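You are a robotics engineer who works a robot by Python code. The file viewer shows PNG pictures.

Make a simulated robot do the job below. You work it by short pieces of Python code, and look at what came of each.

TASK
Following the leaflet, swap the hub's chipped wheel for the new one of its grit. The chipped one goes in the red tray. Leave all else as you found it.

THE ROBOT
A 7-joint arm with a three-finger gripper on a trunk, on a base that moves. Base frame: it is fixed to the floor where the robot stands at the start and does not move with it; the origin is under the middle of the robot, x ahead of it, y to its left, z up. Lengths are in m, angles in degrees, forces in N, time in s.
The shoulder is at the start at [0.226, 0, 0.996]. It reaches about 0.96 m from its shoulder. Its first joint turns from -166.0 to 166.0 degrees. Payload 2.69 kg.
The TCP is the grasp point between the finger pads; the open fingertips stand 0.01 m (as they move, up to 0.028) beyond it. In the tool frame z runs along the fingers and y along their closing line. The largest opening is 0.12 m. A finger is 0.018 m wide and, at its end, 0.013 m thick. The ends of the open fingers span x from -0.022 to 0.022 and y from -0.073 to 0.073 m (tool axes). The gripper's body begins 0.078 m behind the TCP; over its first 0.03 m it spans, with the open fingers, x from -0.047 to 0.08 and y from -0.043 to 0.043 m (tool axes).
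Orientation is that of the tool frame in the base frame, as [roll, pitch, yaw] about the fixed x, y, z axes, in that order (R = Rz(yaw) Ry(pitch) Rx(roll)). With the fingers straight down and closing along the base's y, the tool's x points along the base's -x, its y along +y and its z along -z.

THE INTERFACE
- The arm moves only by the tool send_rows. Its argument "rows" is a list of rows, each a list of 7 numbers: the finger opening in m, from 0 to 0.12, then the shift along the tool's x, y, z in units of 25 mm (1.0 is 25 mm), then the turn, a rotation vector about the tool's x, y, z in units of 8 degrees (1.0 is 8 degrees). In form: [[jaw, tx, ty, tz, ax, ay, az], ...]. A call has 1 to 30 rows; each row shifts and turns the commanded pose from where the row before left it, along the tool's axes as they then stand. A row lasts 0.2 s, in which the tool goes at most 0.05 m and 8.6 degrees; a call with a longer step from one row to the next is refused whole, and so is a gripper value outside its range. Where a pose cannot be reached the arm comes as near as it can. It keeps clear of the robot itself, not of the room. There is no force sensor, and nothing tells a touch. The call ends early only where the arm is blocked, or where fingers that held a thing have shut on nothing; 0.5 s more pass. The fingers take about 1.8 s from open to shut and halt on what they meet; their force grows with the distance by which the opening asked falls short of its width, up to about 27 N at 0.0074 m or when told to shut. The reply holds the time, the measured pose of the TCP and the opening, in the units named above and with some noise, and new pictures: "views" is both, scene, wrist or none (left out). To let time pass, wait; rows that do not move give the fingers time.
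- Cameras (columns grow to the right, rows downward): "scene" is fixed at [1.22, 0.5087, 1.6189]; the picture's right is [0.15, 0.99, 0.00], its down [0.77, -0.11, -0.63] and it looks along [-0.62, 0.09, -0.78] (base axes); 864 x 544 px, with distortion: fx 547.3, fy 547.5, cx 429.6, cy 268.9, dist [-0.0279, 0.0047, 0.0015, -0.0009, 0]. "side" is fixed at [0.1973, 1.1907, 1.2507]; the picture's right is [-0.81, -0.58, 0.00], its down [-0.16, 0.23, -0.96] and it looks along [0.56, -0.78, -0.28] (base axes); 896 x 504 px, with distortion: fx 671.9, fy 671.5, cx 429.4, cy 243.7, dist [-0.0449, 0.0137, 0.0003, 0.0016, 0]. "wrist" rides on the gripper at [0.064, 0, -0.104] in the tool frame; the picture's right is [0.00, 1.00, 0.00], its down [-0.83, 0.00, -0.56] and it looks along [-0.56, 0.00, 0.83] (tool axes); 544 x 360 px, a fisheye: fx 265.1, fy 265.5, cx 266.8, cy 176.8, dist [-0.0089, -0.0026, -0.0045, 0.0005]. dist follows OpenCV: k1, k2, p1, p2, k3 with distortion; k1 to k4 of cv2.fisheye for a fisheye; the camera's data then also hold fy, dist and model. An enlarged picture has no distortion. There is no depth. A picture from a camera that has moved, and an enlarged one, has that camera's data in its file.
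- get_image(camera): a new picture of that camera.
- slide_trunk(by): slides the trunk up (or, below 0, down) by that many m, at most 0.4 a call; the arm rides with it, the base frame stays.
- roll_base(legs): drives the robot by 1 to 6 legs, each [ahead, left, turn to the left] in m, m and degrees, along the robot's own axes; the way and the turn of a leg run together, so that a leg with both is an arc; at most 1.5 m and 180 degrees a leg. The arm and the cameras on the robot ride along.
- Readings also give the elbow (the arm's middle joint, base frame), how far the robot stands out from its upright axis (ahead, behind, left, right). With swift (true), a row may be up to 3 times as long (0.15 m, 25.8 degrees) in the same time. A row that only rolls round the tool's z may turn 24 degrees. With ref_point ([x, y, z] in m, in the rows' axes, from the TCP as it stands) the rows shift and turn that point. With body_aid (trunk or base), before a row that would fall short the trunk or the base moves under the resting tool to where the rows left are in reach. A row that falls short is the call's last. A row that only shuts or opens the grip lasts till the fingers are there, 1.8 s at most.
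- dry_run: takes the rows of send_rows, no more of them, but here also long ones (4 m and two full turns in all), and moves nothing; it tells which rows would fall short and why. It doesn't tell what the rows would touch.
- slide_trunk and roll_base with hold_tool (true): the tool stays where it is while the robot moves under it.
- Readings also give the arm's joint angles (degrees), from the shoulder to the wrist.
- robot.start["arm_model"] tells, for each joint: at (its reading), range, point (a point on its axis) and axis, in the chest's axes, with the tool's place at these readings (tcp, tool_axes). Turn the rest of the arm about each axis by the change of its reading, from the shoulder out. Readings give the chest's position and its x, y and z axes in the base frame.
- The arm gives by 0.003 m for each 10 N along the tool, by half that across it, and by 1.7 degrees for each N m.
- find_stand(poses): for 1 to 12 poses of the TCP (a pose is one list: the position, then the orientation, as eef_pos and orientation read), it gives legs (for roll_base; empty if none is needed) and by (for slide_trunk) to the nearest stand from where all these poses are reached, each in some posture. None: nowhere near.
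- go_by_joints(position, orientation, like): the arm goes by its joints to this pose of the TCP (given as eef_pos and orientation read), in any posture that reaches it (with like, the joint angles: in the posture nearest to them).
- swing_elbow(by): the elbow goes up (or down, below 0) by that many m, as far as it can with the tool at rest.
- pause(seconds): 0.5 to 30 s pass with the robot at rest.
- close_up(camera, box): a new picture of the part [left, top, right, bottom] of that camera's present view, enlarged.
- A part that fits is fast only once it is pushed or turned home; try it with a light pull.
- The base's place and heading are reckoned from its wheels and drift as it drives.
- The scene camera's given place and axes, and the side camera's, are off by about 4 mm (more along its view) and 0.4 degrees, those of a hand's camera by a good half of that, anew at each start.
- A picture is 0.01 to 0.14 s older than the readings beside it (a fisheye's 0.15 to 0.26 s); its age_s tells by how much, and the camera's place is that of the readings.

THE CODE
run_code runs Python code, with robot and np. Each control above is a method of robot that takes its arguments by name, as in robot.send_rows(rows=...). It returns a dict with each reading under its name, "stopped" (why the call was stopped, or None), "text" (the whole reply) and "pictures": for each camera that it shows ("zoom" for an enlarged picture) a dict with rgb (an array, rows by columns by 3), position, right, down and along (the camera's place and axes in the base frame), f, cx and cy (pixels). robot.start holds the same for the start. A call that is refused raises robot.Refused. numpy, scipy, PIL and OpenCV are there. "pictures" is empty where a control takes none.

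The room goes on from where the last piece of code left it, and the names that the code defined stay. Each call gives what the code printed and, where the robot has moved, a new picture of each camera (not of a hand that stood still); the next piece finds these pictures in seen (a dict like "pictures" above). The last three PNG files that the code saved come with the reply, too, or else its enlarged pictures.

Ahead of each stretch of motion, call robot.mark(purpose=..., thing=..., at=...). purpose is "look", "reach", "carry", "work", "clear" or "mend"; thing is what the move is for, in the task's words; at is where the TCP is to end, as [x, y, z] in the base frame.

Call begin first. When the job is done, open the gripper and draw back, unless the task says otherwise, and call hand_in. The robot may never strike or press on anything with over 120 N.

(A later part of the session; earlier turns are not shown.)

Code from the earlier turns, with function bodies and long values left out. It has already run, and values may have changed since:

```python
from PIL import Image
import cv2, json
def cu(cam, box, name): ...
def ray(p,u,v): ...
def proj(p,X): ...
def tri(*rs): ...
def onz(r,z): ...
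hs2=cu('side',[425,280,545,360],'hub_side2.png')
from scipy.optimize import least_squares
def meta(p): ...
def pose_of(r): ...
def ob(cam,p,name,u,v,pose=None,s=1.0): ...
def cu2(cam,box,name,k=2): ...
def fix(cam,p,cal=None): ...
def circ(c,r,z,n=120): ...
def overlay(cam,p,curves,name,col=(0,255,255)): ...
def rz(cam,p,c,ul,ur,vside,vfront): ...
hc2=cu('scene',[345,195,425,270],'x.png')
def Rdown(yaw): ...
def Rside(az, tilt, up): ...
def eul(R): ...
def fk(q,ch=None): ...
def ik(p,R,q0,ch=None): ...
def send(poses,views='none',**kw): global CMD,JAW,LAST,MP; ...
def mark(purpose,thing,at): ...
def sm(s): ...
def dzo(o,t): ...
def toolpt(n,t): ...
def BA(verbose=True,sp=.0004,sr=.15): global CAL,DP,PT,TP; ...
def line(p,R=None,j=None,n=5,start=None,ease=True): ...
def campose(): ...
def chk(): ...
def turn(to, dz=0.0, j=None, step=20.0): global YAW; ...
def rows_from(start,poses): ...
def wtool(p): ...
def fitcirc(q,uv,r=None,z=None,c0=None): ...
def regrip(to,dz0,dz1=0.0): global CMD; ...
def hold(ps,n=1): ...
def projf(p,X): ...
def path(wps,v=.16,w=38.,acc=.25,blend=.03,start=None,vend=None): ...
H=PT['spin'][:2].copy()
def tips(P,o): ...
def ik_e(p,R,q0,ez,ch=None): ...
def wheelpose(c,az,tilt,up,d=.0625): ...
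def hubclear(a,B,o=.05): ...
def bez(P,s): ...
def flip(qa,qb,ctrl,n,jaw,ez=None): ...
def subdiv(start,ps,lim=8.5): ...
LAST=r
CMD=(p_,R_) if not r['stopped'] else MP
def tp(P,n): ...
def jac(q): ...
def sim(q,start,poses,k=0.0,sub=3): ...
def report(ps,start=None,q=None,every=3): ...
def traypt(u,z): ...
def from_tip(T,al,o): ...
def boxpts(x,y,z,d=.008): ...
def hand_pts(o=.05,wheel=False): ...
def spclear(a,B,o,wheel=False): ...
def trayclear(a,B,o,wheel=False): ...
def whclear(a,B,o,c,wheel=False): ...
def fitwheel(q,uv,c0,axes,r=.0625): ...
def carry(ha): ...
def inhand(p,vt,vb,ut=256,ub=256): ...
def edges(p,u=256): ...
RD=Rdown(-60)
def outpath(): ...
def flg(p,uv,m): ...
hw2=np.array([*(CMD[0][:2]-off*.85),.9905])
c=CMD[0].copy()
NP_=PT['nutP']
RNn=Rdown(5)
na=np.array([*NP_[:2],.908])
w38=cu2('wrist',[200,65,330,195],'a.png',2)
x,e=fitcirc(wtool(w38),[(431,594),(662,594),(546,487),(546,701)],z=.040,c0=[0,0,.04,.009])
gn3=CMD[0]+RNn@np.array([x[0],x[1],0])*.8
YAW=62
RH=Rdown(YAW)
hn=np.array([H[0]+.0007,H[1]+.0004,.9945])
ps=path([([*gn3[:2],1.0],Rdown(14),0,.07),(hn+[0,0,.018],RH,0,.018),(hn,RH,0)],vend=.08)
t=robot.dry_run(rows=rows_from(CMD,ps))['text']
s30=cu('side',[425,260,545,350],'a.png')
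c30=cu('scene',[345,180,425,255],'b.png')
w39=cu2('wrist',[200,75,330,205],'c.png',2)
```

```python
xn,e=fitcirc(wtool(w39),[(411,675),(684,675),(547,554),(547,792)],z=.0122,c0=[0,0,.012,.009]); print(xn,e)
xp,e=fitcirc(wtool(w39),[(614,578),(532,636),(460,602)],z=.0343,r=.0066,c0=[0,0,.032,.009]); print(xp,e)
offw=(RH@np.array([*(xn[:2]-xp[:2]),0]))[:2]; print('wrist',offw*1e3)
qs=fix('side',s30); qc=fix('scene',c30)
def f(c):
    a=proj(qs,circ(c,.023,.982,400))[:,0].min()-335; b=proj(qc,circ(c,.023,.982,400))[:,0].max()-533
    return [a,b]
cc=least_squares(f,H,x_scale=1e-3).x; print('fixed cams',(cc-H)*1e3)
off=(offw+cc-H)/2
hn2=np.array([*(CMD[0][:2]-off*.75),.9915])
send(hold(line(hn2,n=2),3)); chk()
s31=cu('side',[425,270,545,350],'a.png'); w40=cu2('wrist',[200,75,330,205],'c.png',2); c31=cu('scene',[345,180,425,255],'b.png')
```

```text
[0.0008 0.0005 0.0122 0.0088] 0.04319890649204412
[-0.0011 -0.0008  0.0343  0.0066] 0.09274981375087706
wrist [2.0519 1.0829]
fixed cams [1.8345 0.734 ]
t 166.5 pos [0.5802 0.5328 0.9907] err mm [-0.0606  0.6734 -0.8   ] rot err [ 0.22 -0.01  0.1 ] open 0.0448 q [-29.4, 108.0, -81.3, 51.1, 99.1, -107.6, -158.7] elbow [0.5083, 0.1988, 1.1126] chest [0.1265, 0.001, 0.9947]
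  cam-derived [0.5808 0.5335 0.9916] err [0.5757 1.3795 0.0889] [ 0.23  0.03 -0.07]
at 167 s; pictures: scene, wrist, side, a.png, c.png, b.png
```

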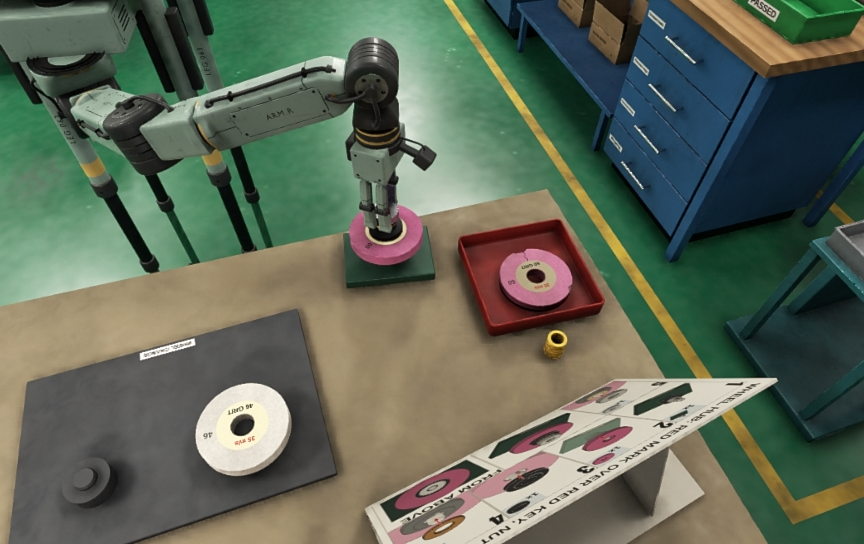

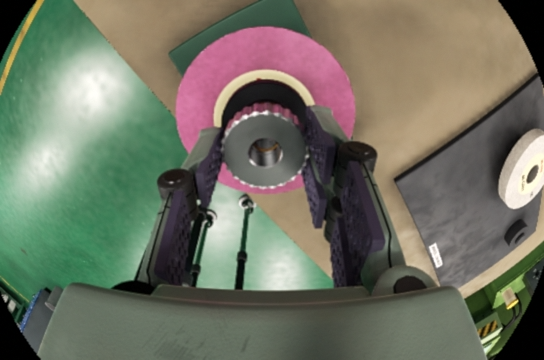

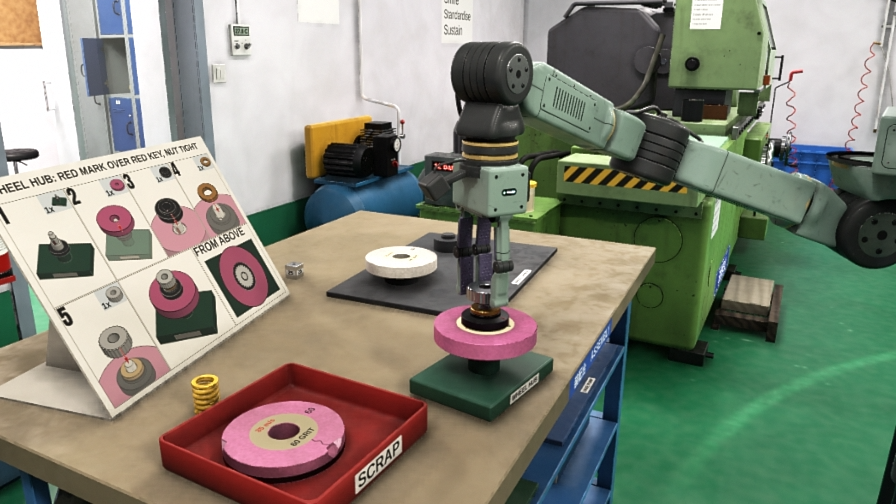

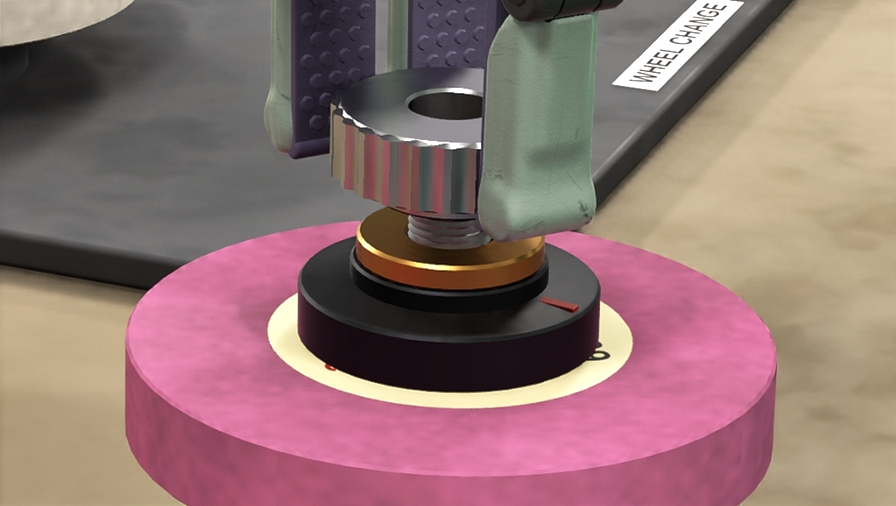

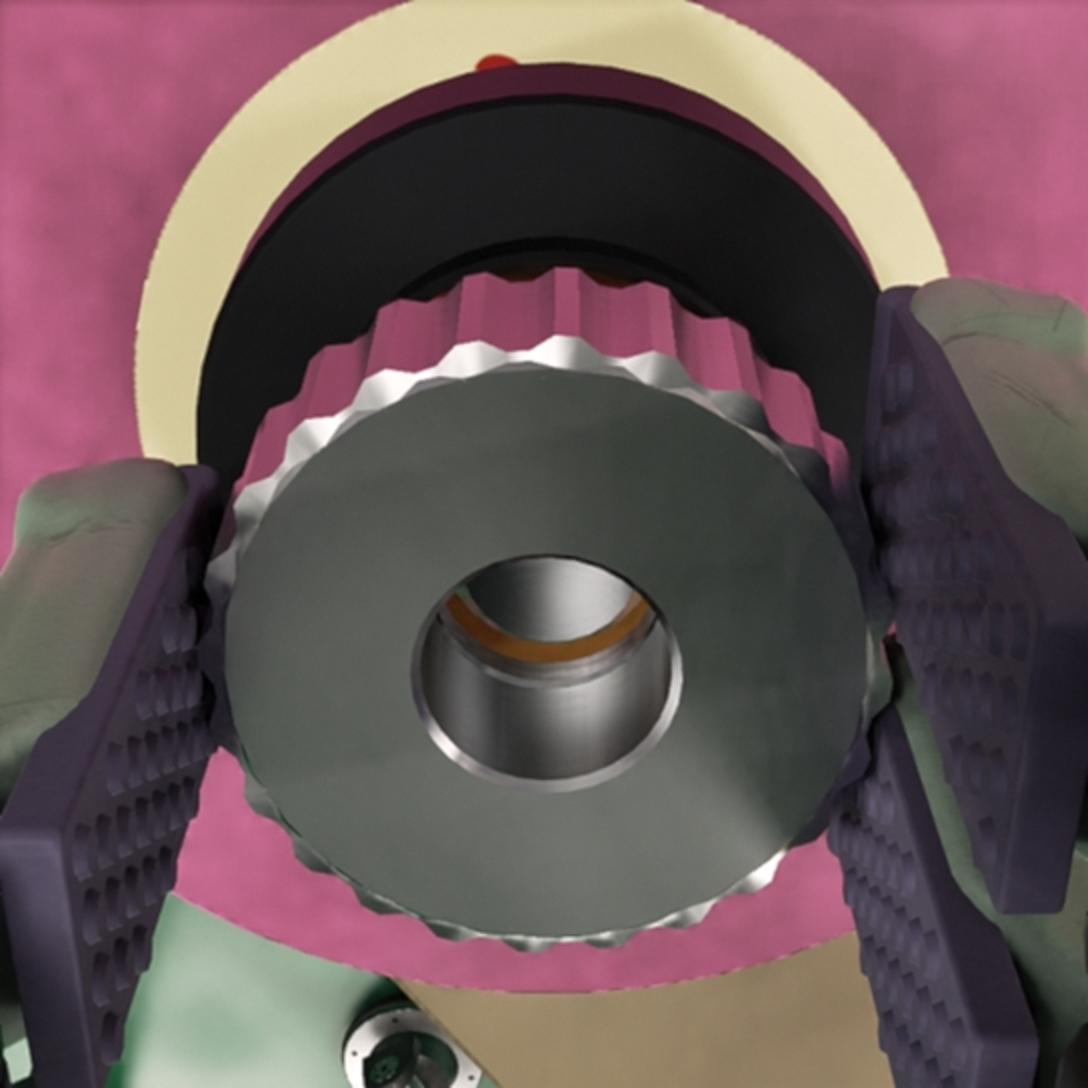

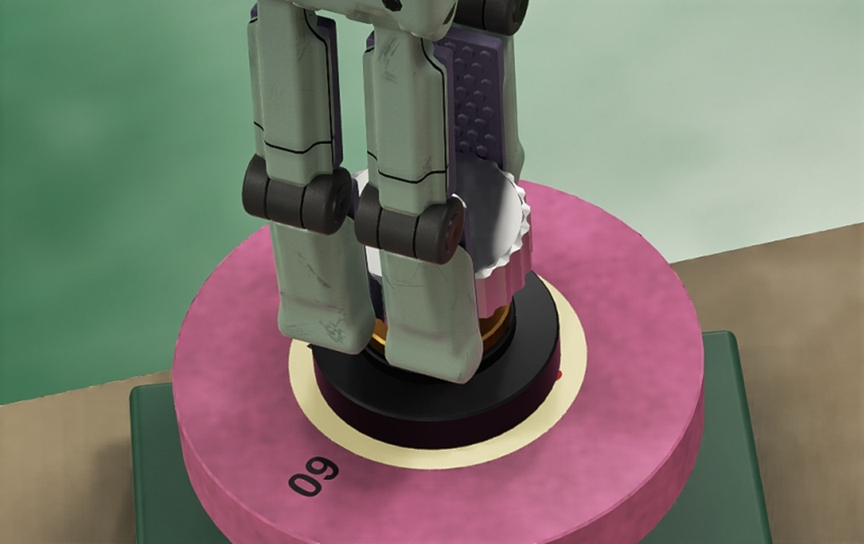

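```python
e=np.array([hn2[0]-.0001,hn2[1]-.0003,.9868])
mark('work','nut',e)
send(line(e,n=3)); chk()
s32=cu('side',[425,270,545,350],'a.png')
HT=np.array([.5808,.5323])
ps=[(np.array([*(e[:2]+(HT-e[:2])*i/4),e[2]-.0001*i]),Rdown(62-8*i),0.0) for i in range(1,5)]
sv=CMD; CMD=ps[-1][:2]; YAW=30; ps+=turn(-240,-.0006,step=20.); CMD=sv
report(ps); t=robot.dry_run(rows=rows_from(CMD,ps))['text']; print(t); assert t=='every row is in reach'
send(ps); chk(); TIGHT=302
s33=cu('side',[425,270,545,350],'b.png'); w41=cu2('wrist',[200,85,330,215],'c.png',1)
print(LAST['text'].split('\n')[6])
```

```text
t 167.2 pos [0.5805 0.5326 0.9892] err mm [0.3394 0.7734 2.4   ] rot err [ 0.31 -0.05 -0.1 ] open 0.0448 q [-29.0, 107.8, -81.2, 51.9, 99.0, -107.4, -158.3] elbow [0.5049, 0.1961, 1.1095] chest [0.1264, 0.001, 0.9948]
  cam-derived [0.5799 0.5318 0.9893] err [-0.3011 -0.0392  2.5491] [ 0.43 -0.06 -0.11]
rows 19 min elbow z 1.11 min wrist z 1.221 min|q6| 100.0 limit margin [135.   8.  49.  50.  49.   8.  22.] end q [ -29.  116.  -98.   52.  115. -100.  141.] elbow [0.495 0.189 1.147]
every row is in reach
t 171.4 pos [0.5815 0.5314 0.9883] err mm [ 0.7 -0.9  2.5] rot err [-0.07 -0.27  0.  ] open 0.0448 q [-29.2, 116.0, -98.9, 51.6, 115.7, -99.5, 140.9] elbow [0.4936, 0.1885, 1.1507] chest [0.1263, 0.0008, 0.9952]
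  cam-derived [0.5803 0.5328 0.9886] err [-0.4694  0.5265  2.7615] [0.02 0.03 0.04]
joints allow a turn about the tool's z of: [30.0, -310.0]
at 171 s; pictures: scene, wrist, side, a.png, b.png, c.png
```

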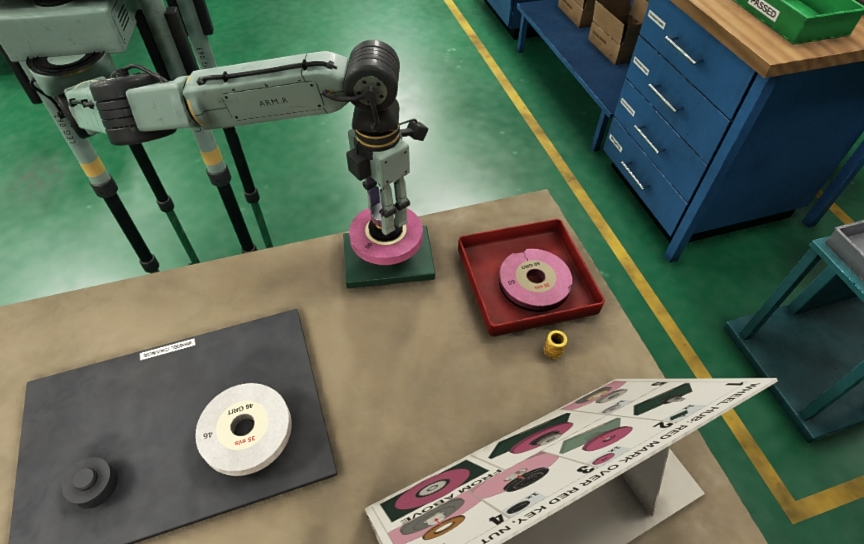

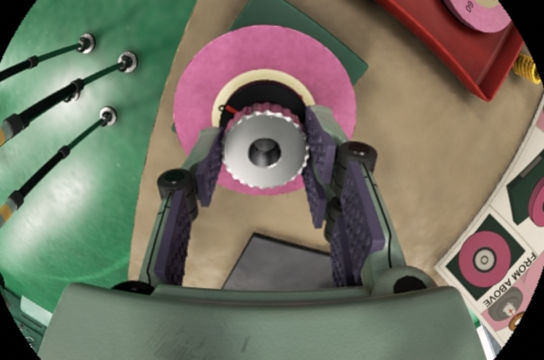

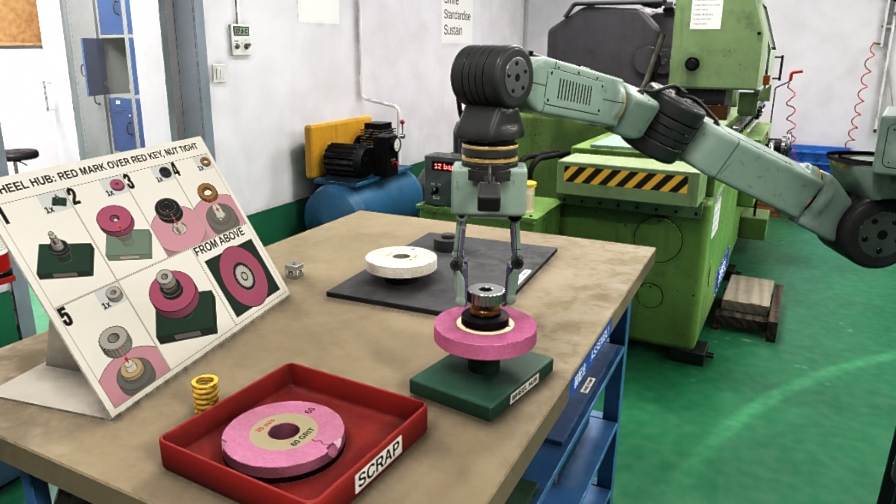

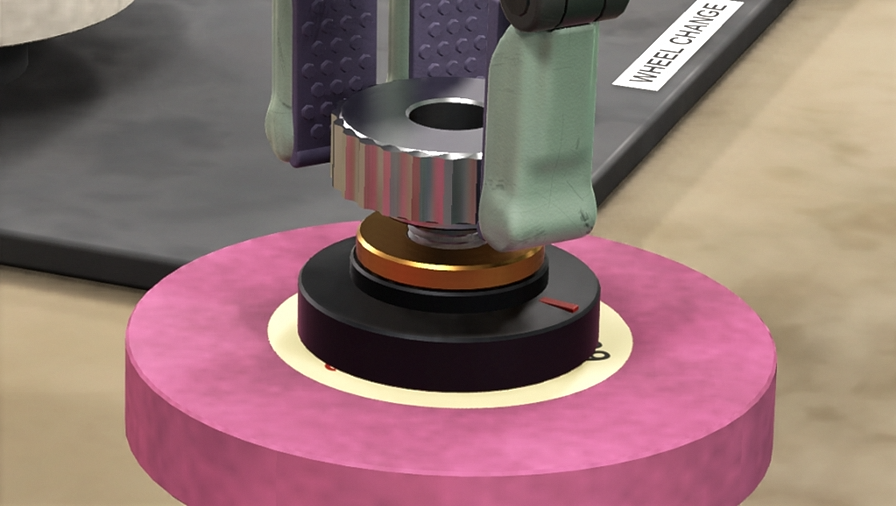

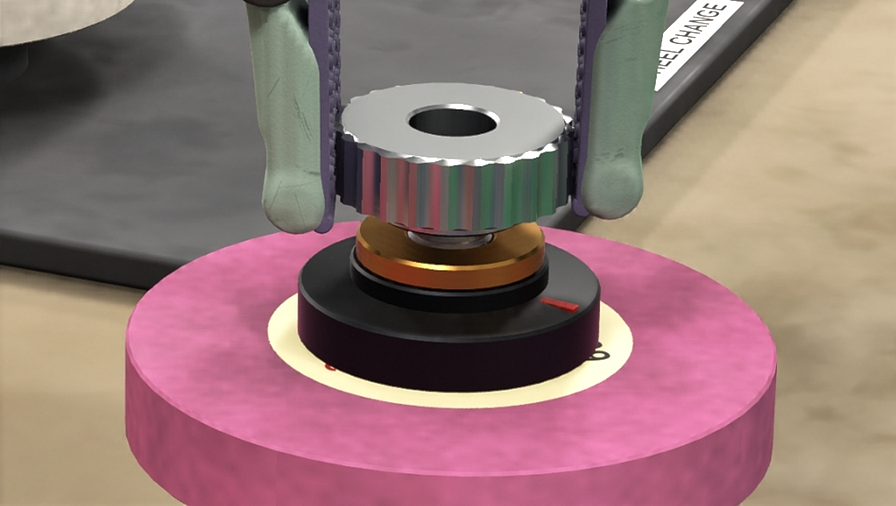

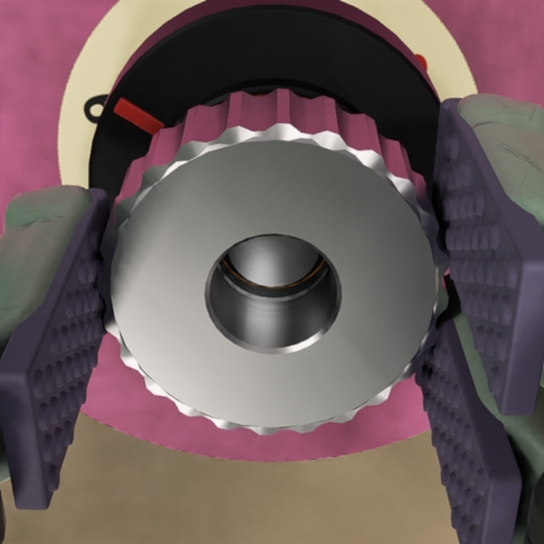

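```python
for k in range(3):
    mark('work','nut',[*HT,.9864-.0013*k])
    send(regrip(64,.002 if k==0 else 0.0))
    assert .043<LAST['opening']<.047
    send(turn(-256,-.0014,step=21.)); TIGHT+=320
    cu('side',[425,270,545,350],'t%d.png'%k)
    assert LAST['elbow'][2]>1.05
```

```text
t 176.4 pos [0.5812 0.5329 0.9885] err mm [0.4 0.6 0.7] rot err [-0.27  0.13  0.2 ] open 0.0448 q [-29.4, 107.9, -81.6, 51.0, 99.3, -107.7, -161.0] elbow [0.5072, 0.1947, 1.1127] chest [0.1264, 0.0009, 0.9942]
t 180.2 pos [0.5807 0.5329 0.987 ] err mm [-0.1  0.6  0.6] rot err [-0.24  0.15 -0.3 ] open 0.0448 q [-29.4, 116.5, -100.1, 51.4, 116.8, -99.1, 156.9] elbow [0.4945, 0.1914, 1.1526] chest [0.1254, 0.0001, 0.9954]
t 185.3 pos [0.5802 0.5314 0.9857] err mm [-0.6 -0.9 -0.7] rot err [-0.    0.22 -0.3 ] open 0.0453 q [-29.1, 107.3, -81.1, 51.8, 98.7, -107.6, -160.1] elbow [0.5097, 0.1985, 1.1077] chest [0.1254, 0.0001, 0.9951]
t 189.1 pos [0.5816 0.531  0.9851] err mm [ 0.8 -1.3  0.1] rot err [-0.07 -0.12 -0.2 ] open 0.0453 q [-29.2, 116.5, -100.3, 51.9, 117.0, -98.8, 156.8] elbow [0.4927, 0.189, 1.1515] chest [0.1266, -0.0004, 0.9941]
t 194.2 pos [0.5799 0.5319 0.9869] err mm [-0.9 -0.4  1.9] rot err [-0.14  0.18 -0.3 ] open 0.0453 q [-29.3, 107.2, -80.8, 51.3, 98.3, -107.9, -160.2] elbow [0.5077, 0.2003, 1.1045] chest [0.1266, -0.0004, 0.9939]
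t 198.0 pos [0.5813 0.5333 0.9851] err mm [0.5 1.  1.5] rot err [ 0.05 -0.19 -0.4 ] open 0.0443 q [-29.1, 115.9, -99.1, 51.9, 115.9, -99.0, 157.4] elbow [0.4956, 0.1901, 1.1452] chest [0.1267, -0.0002, 0.9944]
at 198 s; pictures: scene, wrist, side, t0.png, t1.png, t2.png
```

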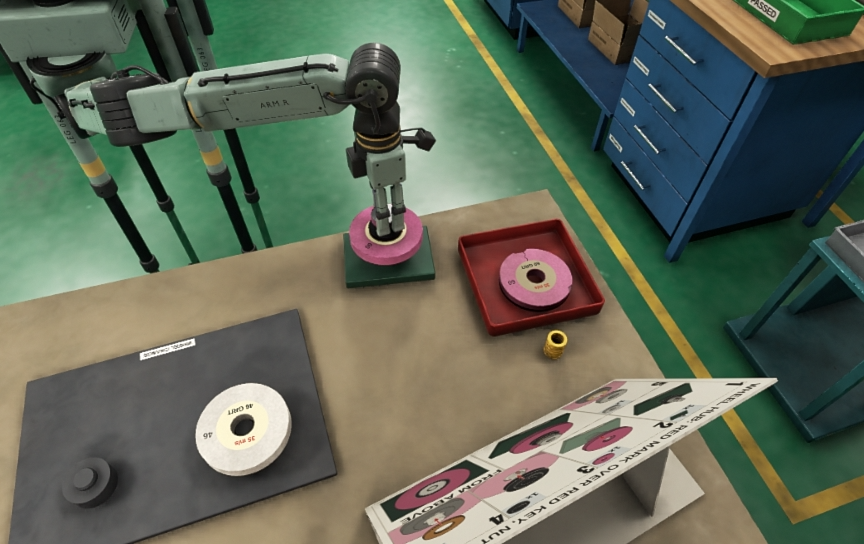

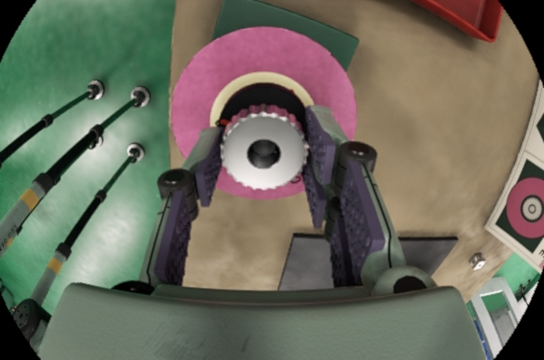

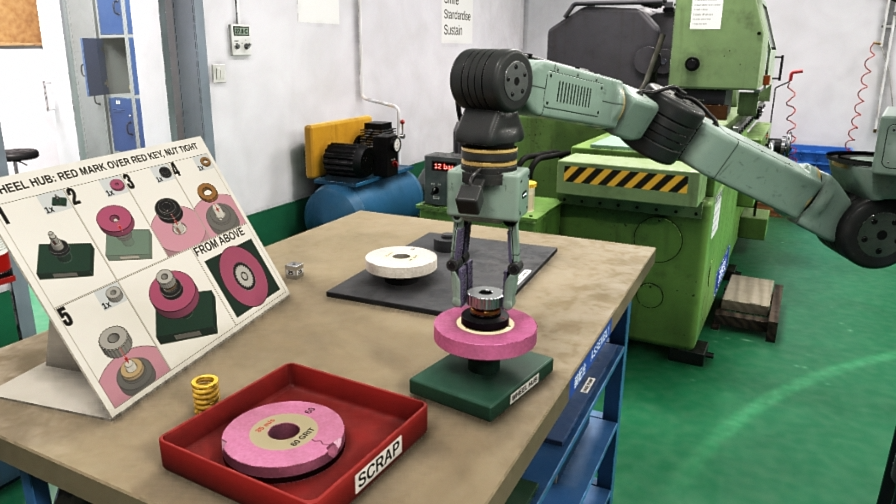

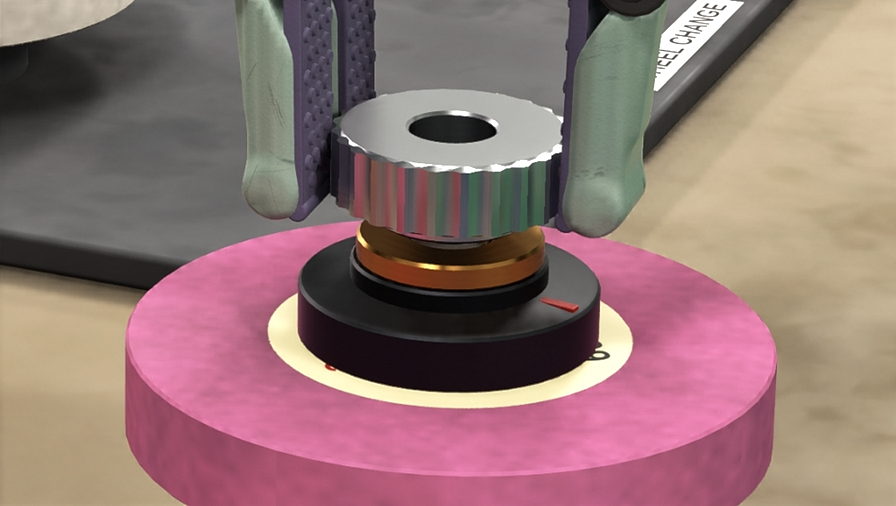

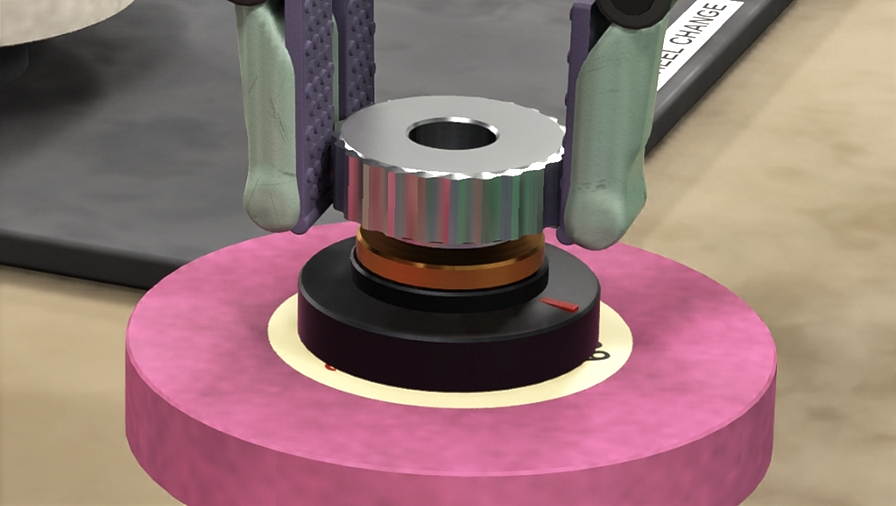

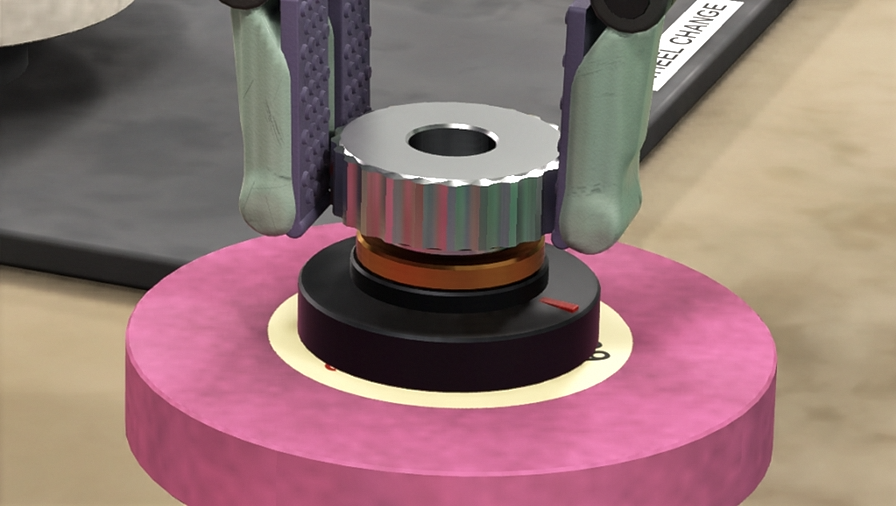

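```python
def phase(p,z=.0122):
    q=wtool(p); t=np.linspace(0,2*np.pi,720,endpoint=False); gray=p['rgb'].astype(np.float32).mean(2)
    uv=proj(q,np.stack([.0005+.0222*np.cos(t),.0004+.0222*np.sin(t),np.full(720,z+.0008)],1)).astype(np.float32)
    v=cv2.remap(gray,uv[None,:,0],uv[None,:,1],cv2.INTER_LINEAR)[0]; m=np.abs(np.cos(t))>.75
    return np.degrees(np.angle(((v-v[m].mean())*np.exp(24j*t))[m].sum()))/24
mark('work','nut',[*HT,.9828])
send(regrip(64,0.0))
k0=cu2('wrist',[200,85,330,215],'a.png',1)
ps=turn(-110,-.0008,step=20.)
ps+=[(ps[-1][0],Rdown(-110-6*i),0.0) for i in range(1,8)]; YAW=-152
send(hold(ps,3)); chk()
k1=cu2('wrist',[200,85,330,215],'b.png',1); s34=cu('side',[425,270,545,350],'c.png')
```

```text
t 203.1 pos [0.5808 0.5328 0.9847] err mm [0.  0.5 1.1] rot err [-0.09  0.04 -0.4 ] open 0.0446 q [-29.1, 106.8, -80.5, 51.9, 98.0, -107.7, -159.9] elbow [0.5098, 0.196, 1.1035] chest [0.1262, -0.0001, 0.9961]
t 207.2 pos [0.5791 0.5316 0.9838] err mm [-1.7 -0.7  1. ] rot err [-0.32  0.17  0.1 ] open 0.0443 q [-28.8, 112.3, -91.6, 51.8, 108.9, -102.7, 54.3] elbow [0.5, 0.1946, 1.1307] chest [0.1254, -0.0005, 0.9948]
  cam-derived [0.5783 0.5315 0.9842] err [-2.5468 -0.8002  1.3597] [-0.36  0.36  0.04]
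at 207 s; pictures: scene, wrist, side, a.png, b.png, c.png
```

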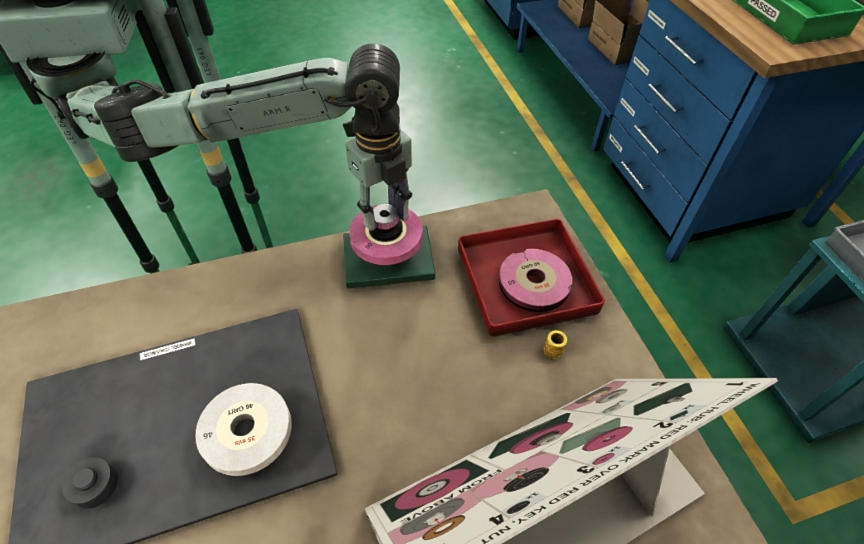

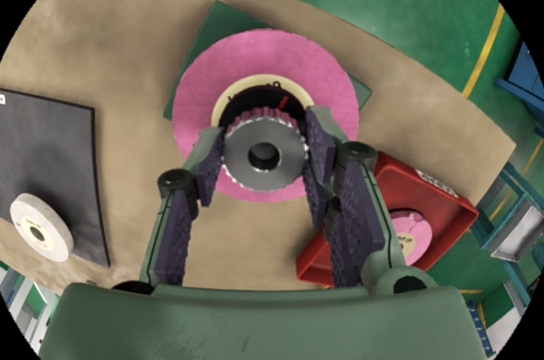

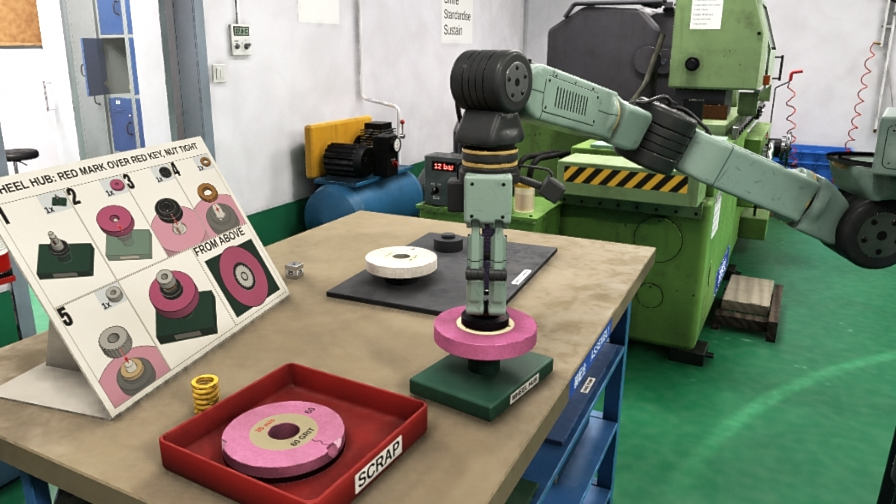

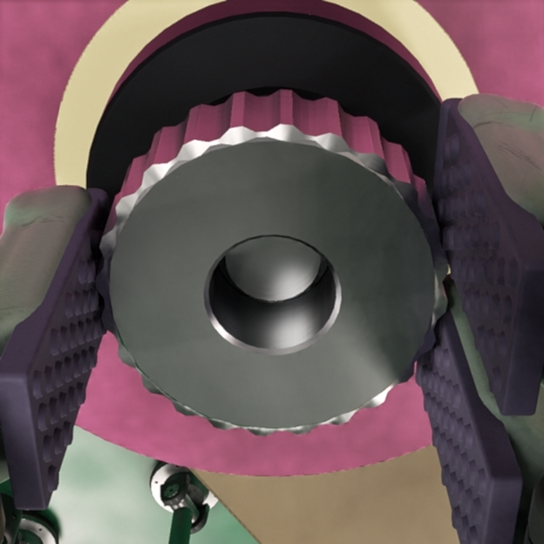

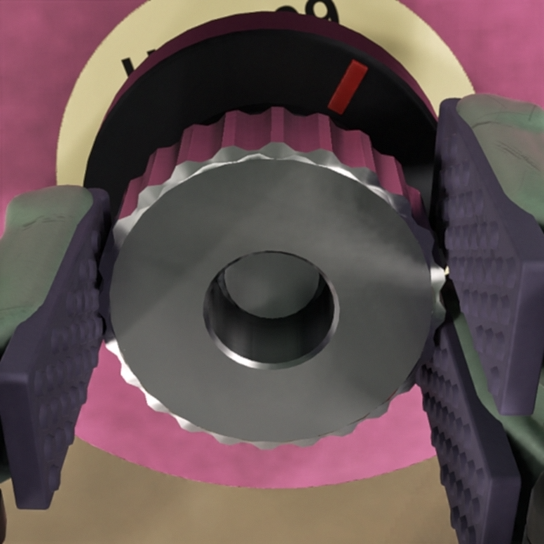

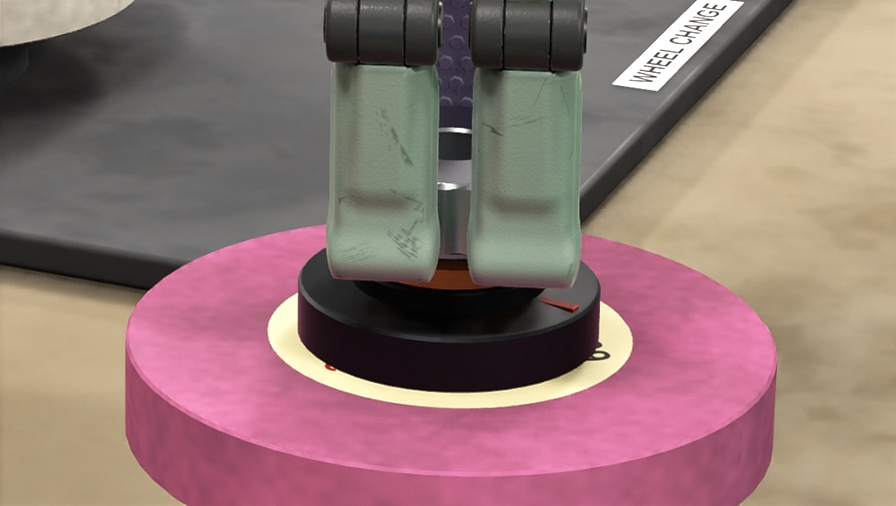

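```python
q0_=cu('scene',[365,197,405,233],'a.png')
ps=[(CMD[0].copy(),Rdown(-152-5.5*i),0.0) for i in range(1,5)]; YAW=-174
send(hold(ps,3)); chk()
q1_=cu('scene',[365,197,405,233],'b.png'); k2=cu2('wrist',[200,85,330,215],'c.png',1)
```

```text
t 208.7 pos [0.5802 0.5317 0.9826] err mm [-0.6 -0.6 -0.2] rot err [-0.19 -0.12 -0.  ] open 0.0447 q [-28.7, 112.3, -91.7, 52.0, 108.7, -102.4, 76.4] elbow [0.5016, 0.1902, 1.1317] chest [0.1257, -0.0003, 0.9947]
  cam-derived [0.5805 0.5325 0.9849] err [-0.3042  0.2358  2.1133] [-0.18 -0.03  0.05]
at 209 s; pictures: scene, wrist, side, a.png, b.png, c.png
```

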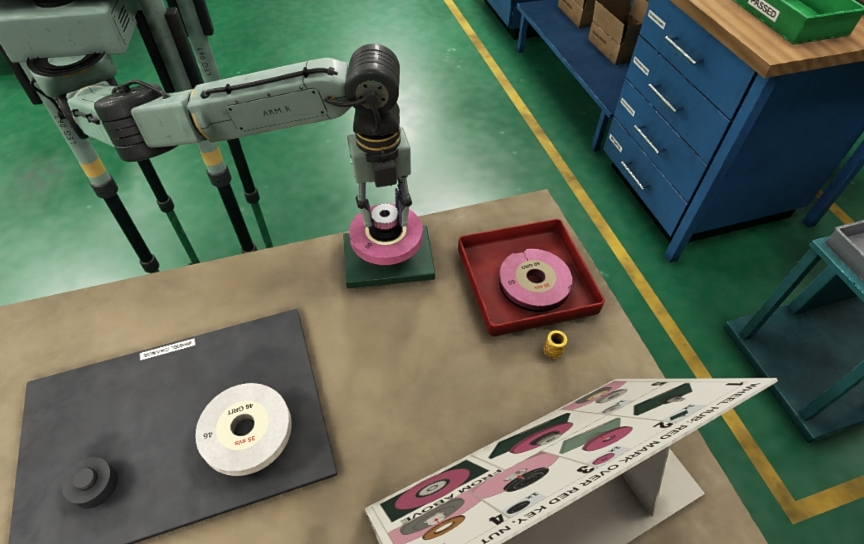

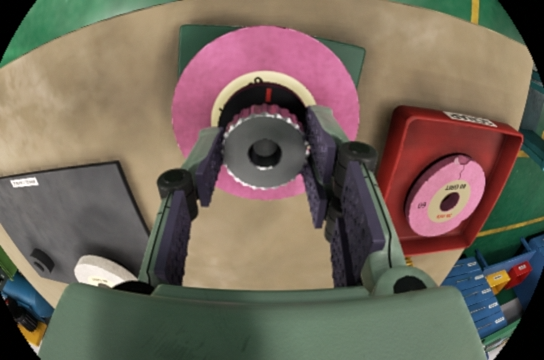

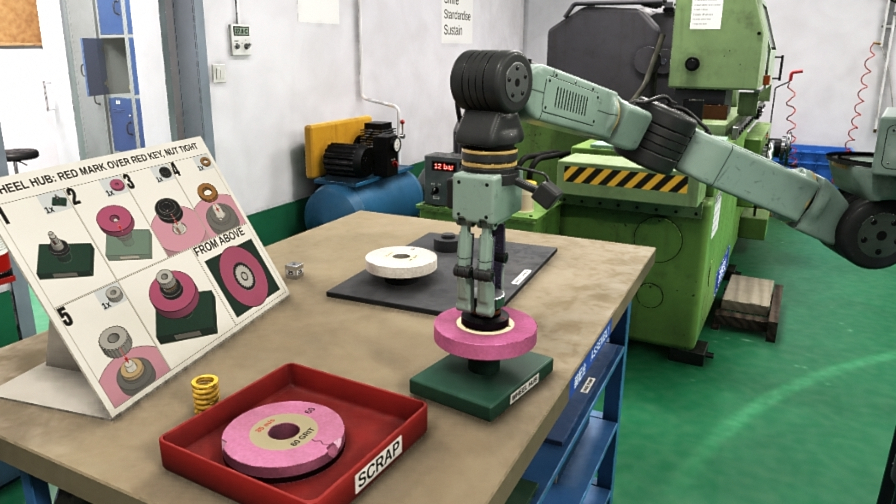

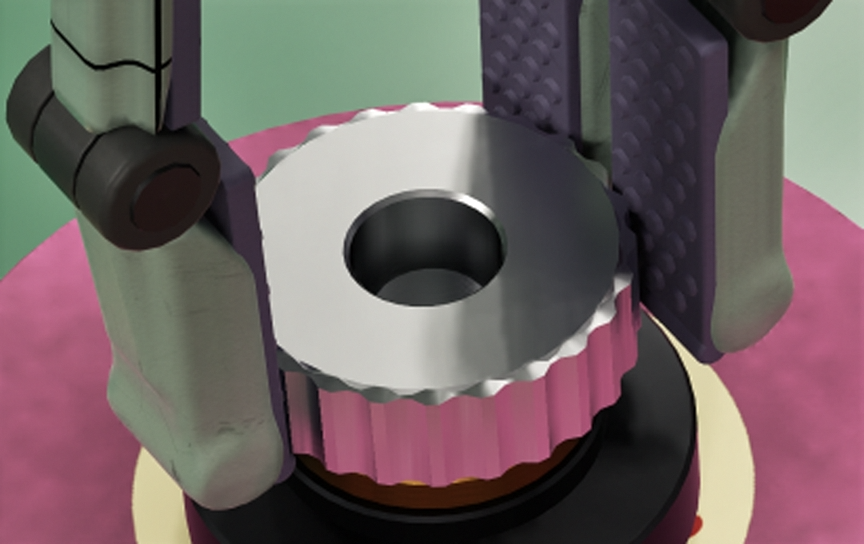

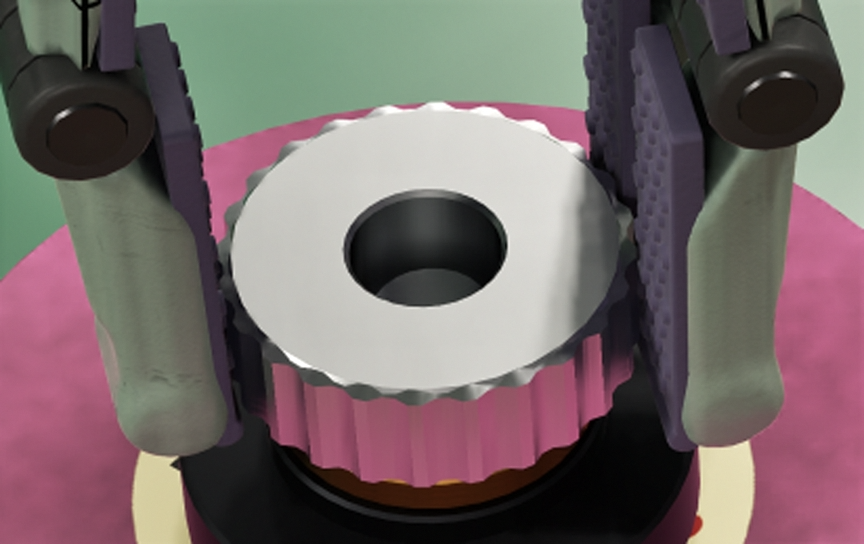

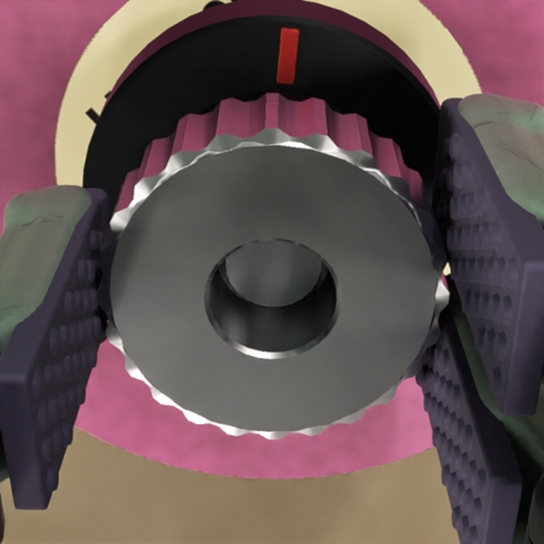

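```python
def knurl(p,z=.9705):
    q=fix('scene',p); t=np.radians(np.linspace(135,205,281)); im=p['rgb'].astype(np.float32)
    rr=np.linspace(.0205,.0255,26); sat=(im.max(2)-im.min(2))/(im.max(2)+1); out=[]
    for r_ in rr:
        uv=proj(q,np.stack([H[0]+r_*np.cos(t),H[1]+r_*np.sin(t),np.full(len(t),z)],1)).astype(np.float32)
        out.append(cv2.remap(sat,uv[None,:,0],uv[None,:,1],cv2.INTER_LINEAR)[0])
    v=(np.array(out)<.14).sum(0).astype(float); v=(v-np.polyval(np.polyfit(t,v,2),t))*np.hanning(len(t))
    return np.degrees(np.angle((v*np.exp(24j*t)).sum()))/24
def rimz(p):
    q=fix('scene',p); gch=p['rgb'][:,:,1].astype(np.float32); t=np.radians(np.linspace(-45,30,60)); zz=np.linspace(.9695,.9730,71); prof=[]
    for z in zz:
        uv=proj(q,np.stack([H[0]+.0088*np.cos(t),H[1]+.0088*np.sin(t),np.full(len(t),z)],1)).astype(np.float32)
        prof.append(cv2.remap(gch,uv[None,:,0],uv[None,:,1],cv2.INTER_LINEAR)[0])
    P=np.array(prof); P=(P-P[-10:].mean(0))/(P[:10].mean(0)-P[-10:].mean(0)); m=P.mean(1); i=np.argmax(m<.5)
    return round(float(np.interp(.5,[m[i],m[i-1]],[zz[i],zz[i-1]])*1e3),3)
print('start',rimz(hc2),knurl(hc2),'| before',rimz(q0_),knurl(q0_),'| after',rimz(q1_),knurl(q1_))
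KP=[q1_]
for i in range(4):
    YAW-=4; send([(CMD[0].copy(),Rdown(YAW),0.0)]*2)
    KP.append(cu('scene',[365,197,405,233],'x.png')); print(YAW,'knurl',knurl(KP[-1]).round(1),'z',rimz(KP[-1]))
Image.fromarray(np.concatenate([p['rgb'][350:520,200:680] for p in KP],0)).save('a.png')
```

```text
start 970.98 1.113715885964138 | before 970.778 -3.8496002163272176 | after 970.782 6.517910139289678
t 209.3 pos [0.5792 0.5316 0.9826] err mm [-1.6 -0.7 -0.2] rot err [-0.09 -0.2   0.4 ] open 0.0447 q [-28.6, 113.2, -93.3, 52.4, 110.3, -101.5, 80.0] elbow [0.4996, 0.1875, 1.1333] chest [0.1256, -0.0003, 0.9952]
-178 knurl 6.4 z 970.781
t 210.4 pos [0.5787 0.5317 0.9827] err mm [-2.1 -0.6 -0.1] rot err [-0.  -0.1  0.2] open 0.0447 q [-28.7, 113.2, -93.3, 52.2, 110.4, -101.6, 84.2] elbow [0.4996, 0.1875, 1.1333] chest [0.1256, -0.0002, 0.9951]
-182 knurl 6.4 z 970.782
t 211.0 pos [0.5801 0.5322 0.983 ] err mm [-0.7 -0.1  0.2] rot err [-0.27  0.33  0.5 ] open 0.0447 q [-28.8, 113.1, -93.3, 51.8, 110.6, -101.8, 87.6] elbow [0.5031, 0.1881, 1.1362] chest [0.1255, -0.0002, 0.9952]
-186 knurl 6.3 z 970.778
t 211.6 pos [0.5792 0.5338 0.9838] err mm [-1.6  1.5  1. ] rot err [-0.15  0.33  0.4 ] open 0.0444 q [-28.7, 113.1, -93.2, 51.9, 110.8, -101.7, 91.6] elbow [0.5031, 0.1881, 1.1362] chest [0.1265, 0.0004, 0.9959]
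-190 knurl 6.3 z 970.775
at 212 s; pictures: scene, wrist, side, x.png, a.png
```

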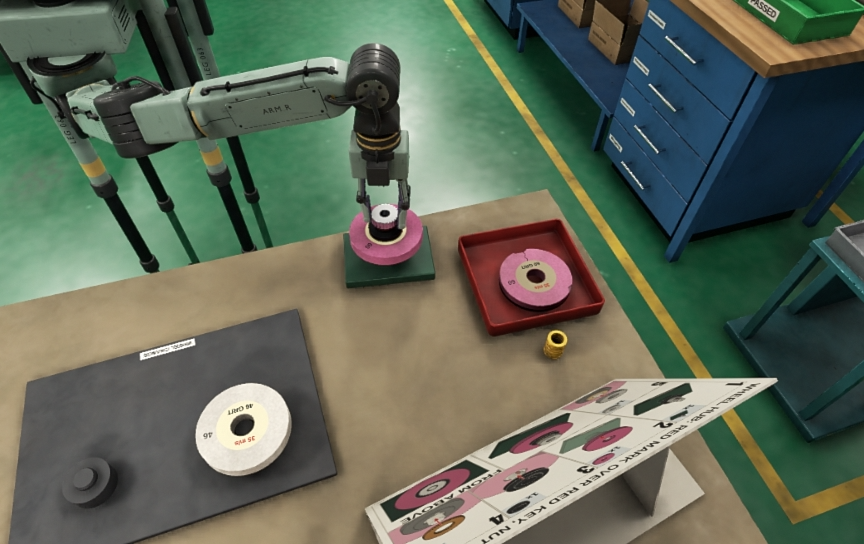

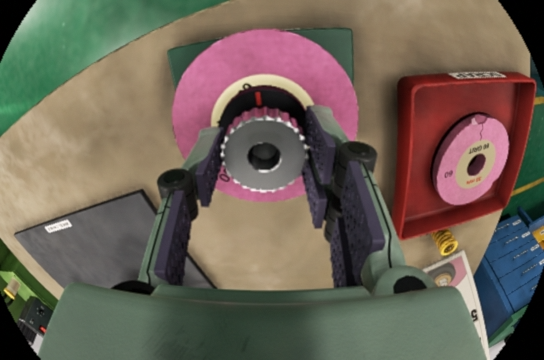

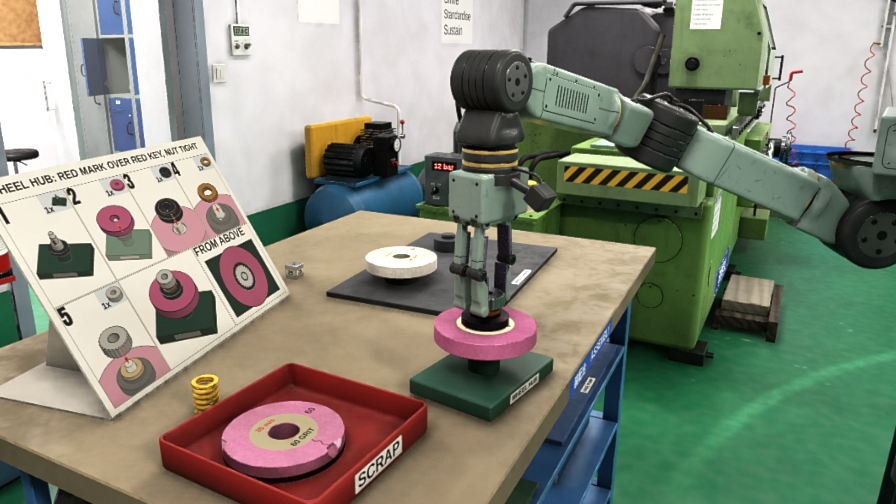

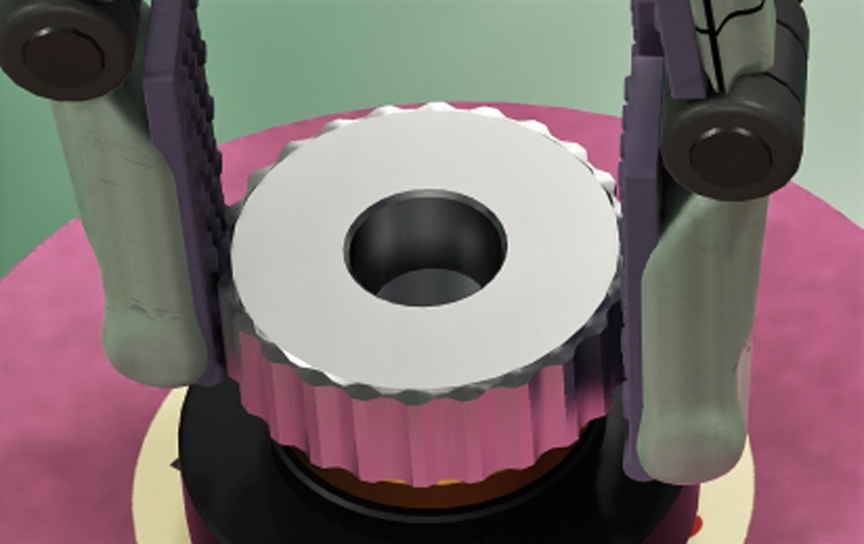

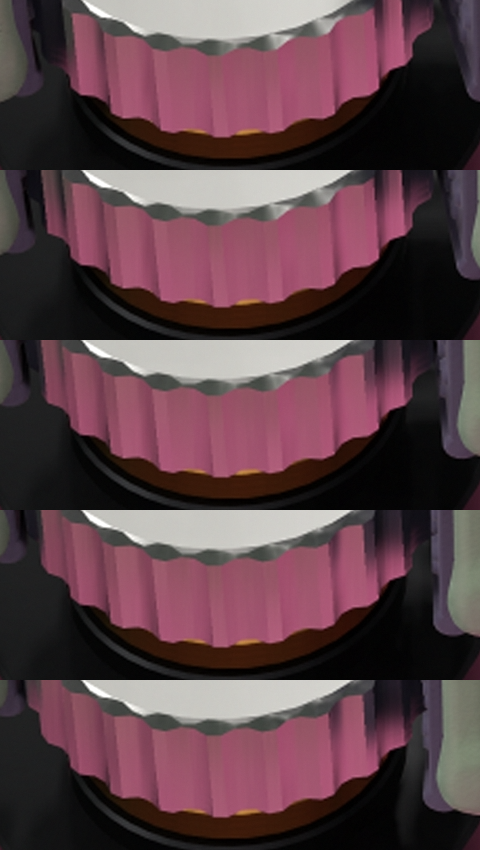

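```python
c=CMD[0].copy(); Rl=CMD[1]; e=np.array([.49,.46,1.06])
ps=path([(c+[0,0,.05],Rl,.08,.02),(e,Rl,.08)])
report(ps); t=robot.dry_run(rows=rows_from(CMD,ps))['text']; print(t); assert t=='every row is in reach'
mark('clear','nut',e)
send([(c,Rl,.066)]+ps)
fa_=cu('side',[425,280,545,360],'x.png'); fb_=cu('scene',[345,195,425,270],'x.png')
print('nut top start/now',rimz(hc2),rimz(fb_))
Image.fromarray(np.concatenate([hs2['rgb'],fa_['rgb']],0)).save('a.png')
Image.fromarray(np.concatenate([hc2['rgb'],fb_['rgb']],0)).save('b.png')
now=robot.get_image(camera='scene')['pictures']['scene']['rgb']
Image.fromarray(np.clip(np.abs(now.astype(int)-robot.start['pictures']['scene']['rgb'])*3,0,255).astype(np.uint8)).save('c.png')
```

```text
rows 9 min elbow z 1.137 min wrist z 1.223 min|q6| 102.0 limit margin [133.   1.  54.  44.  43.   9.  64.] end q [ -15.  123.  -83.   76.  121. -103.  108.] elbow [0.506 0.113 1.194]
every row is in reach
t 215.0 pos [0.4881 0.4608 1.0598] err mm [-1.9  0.8 -0.2] rot err [-0.1   0.02 -0.5 ] open 0.0798 q [-16.5, 118.1, -77.1, 76.4, 115.6, -107.7, 110.7] elbow [0.5169, 0.1244, 1.174] chest [0.1266, -0.0, 0.9961]
nut top start/now 970.98 970.962
at 215 s; pictures: scene, wrist, side, a.png, b.png, c.png
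```

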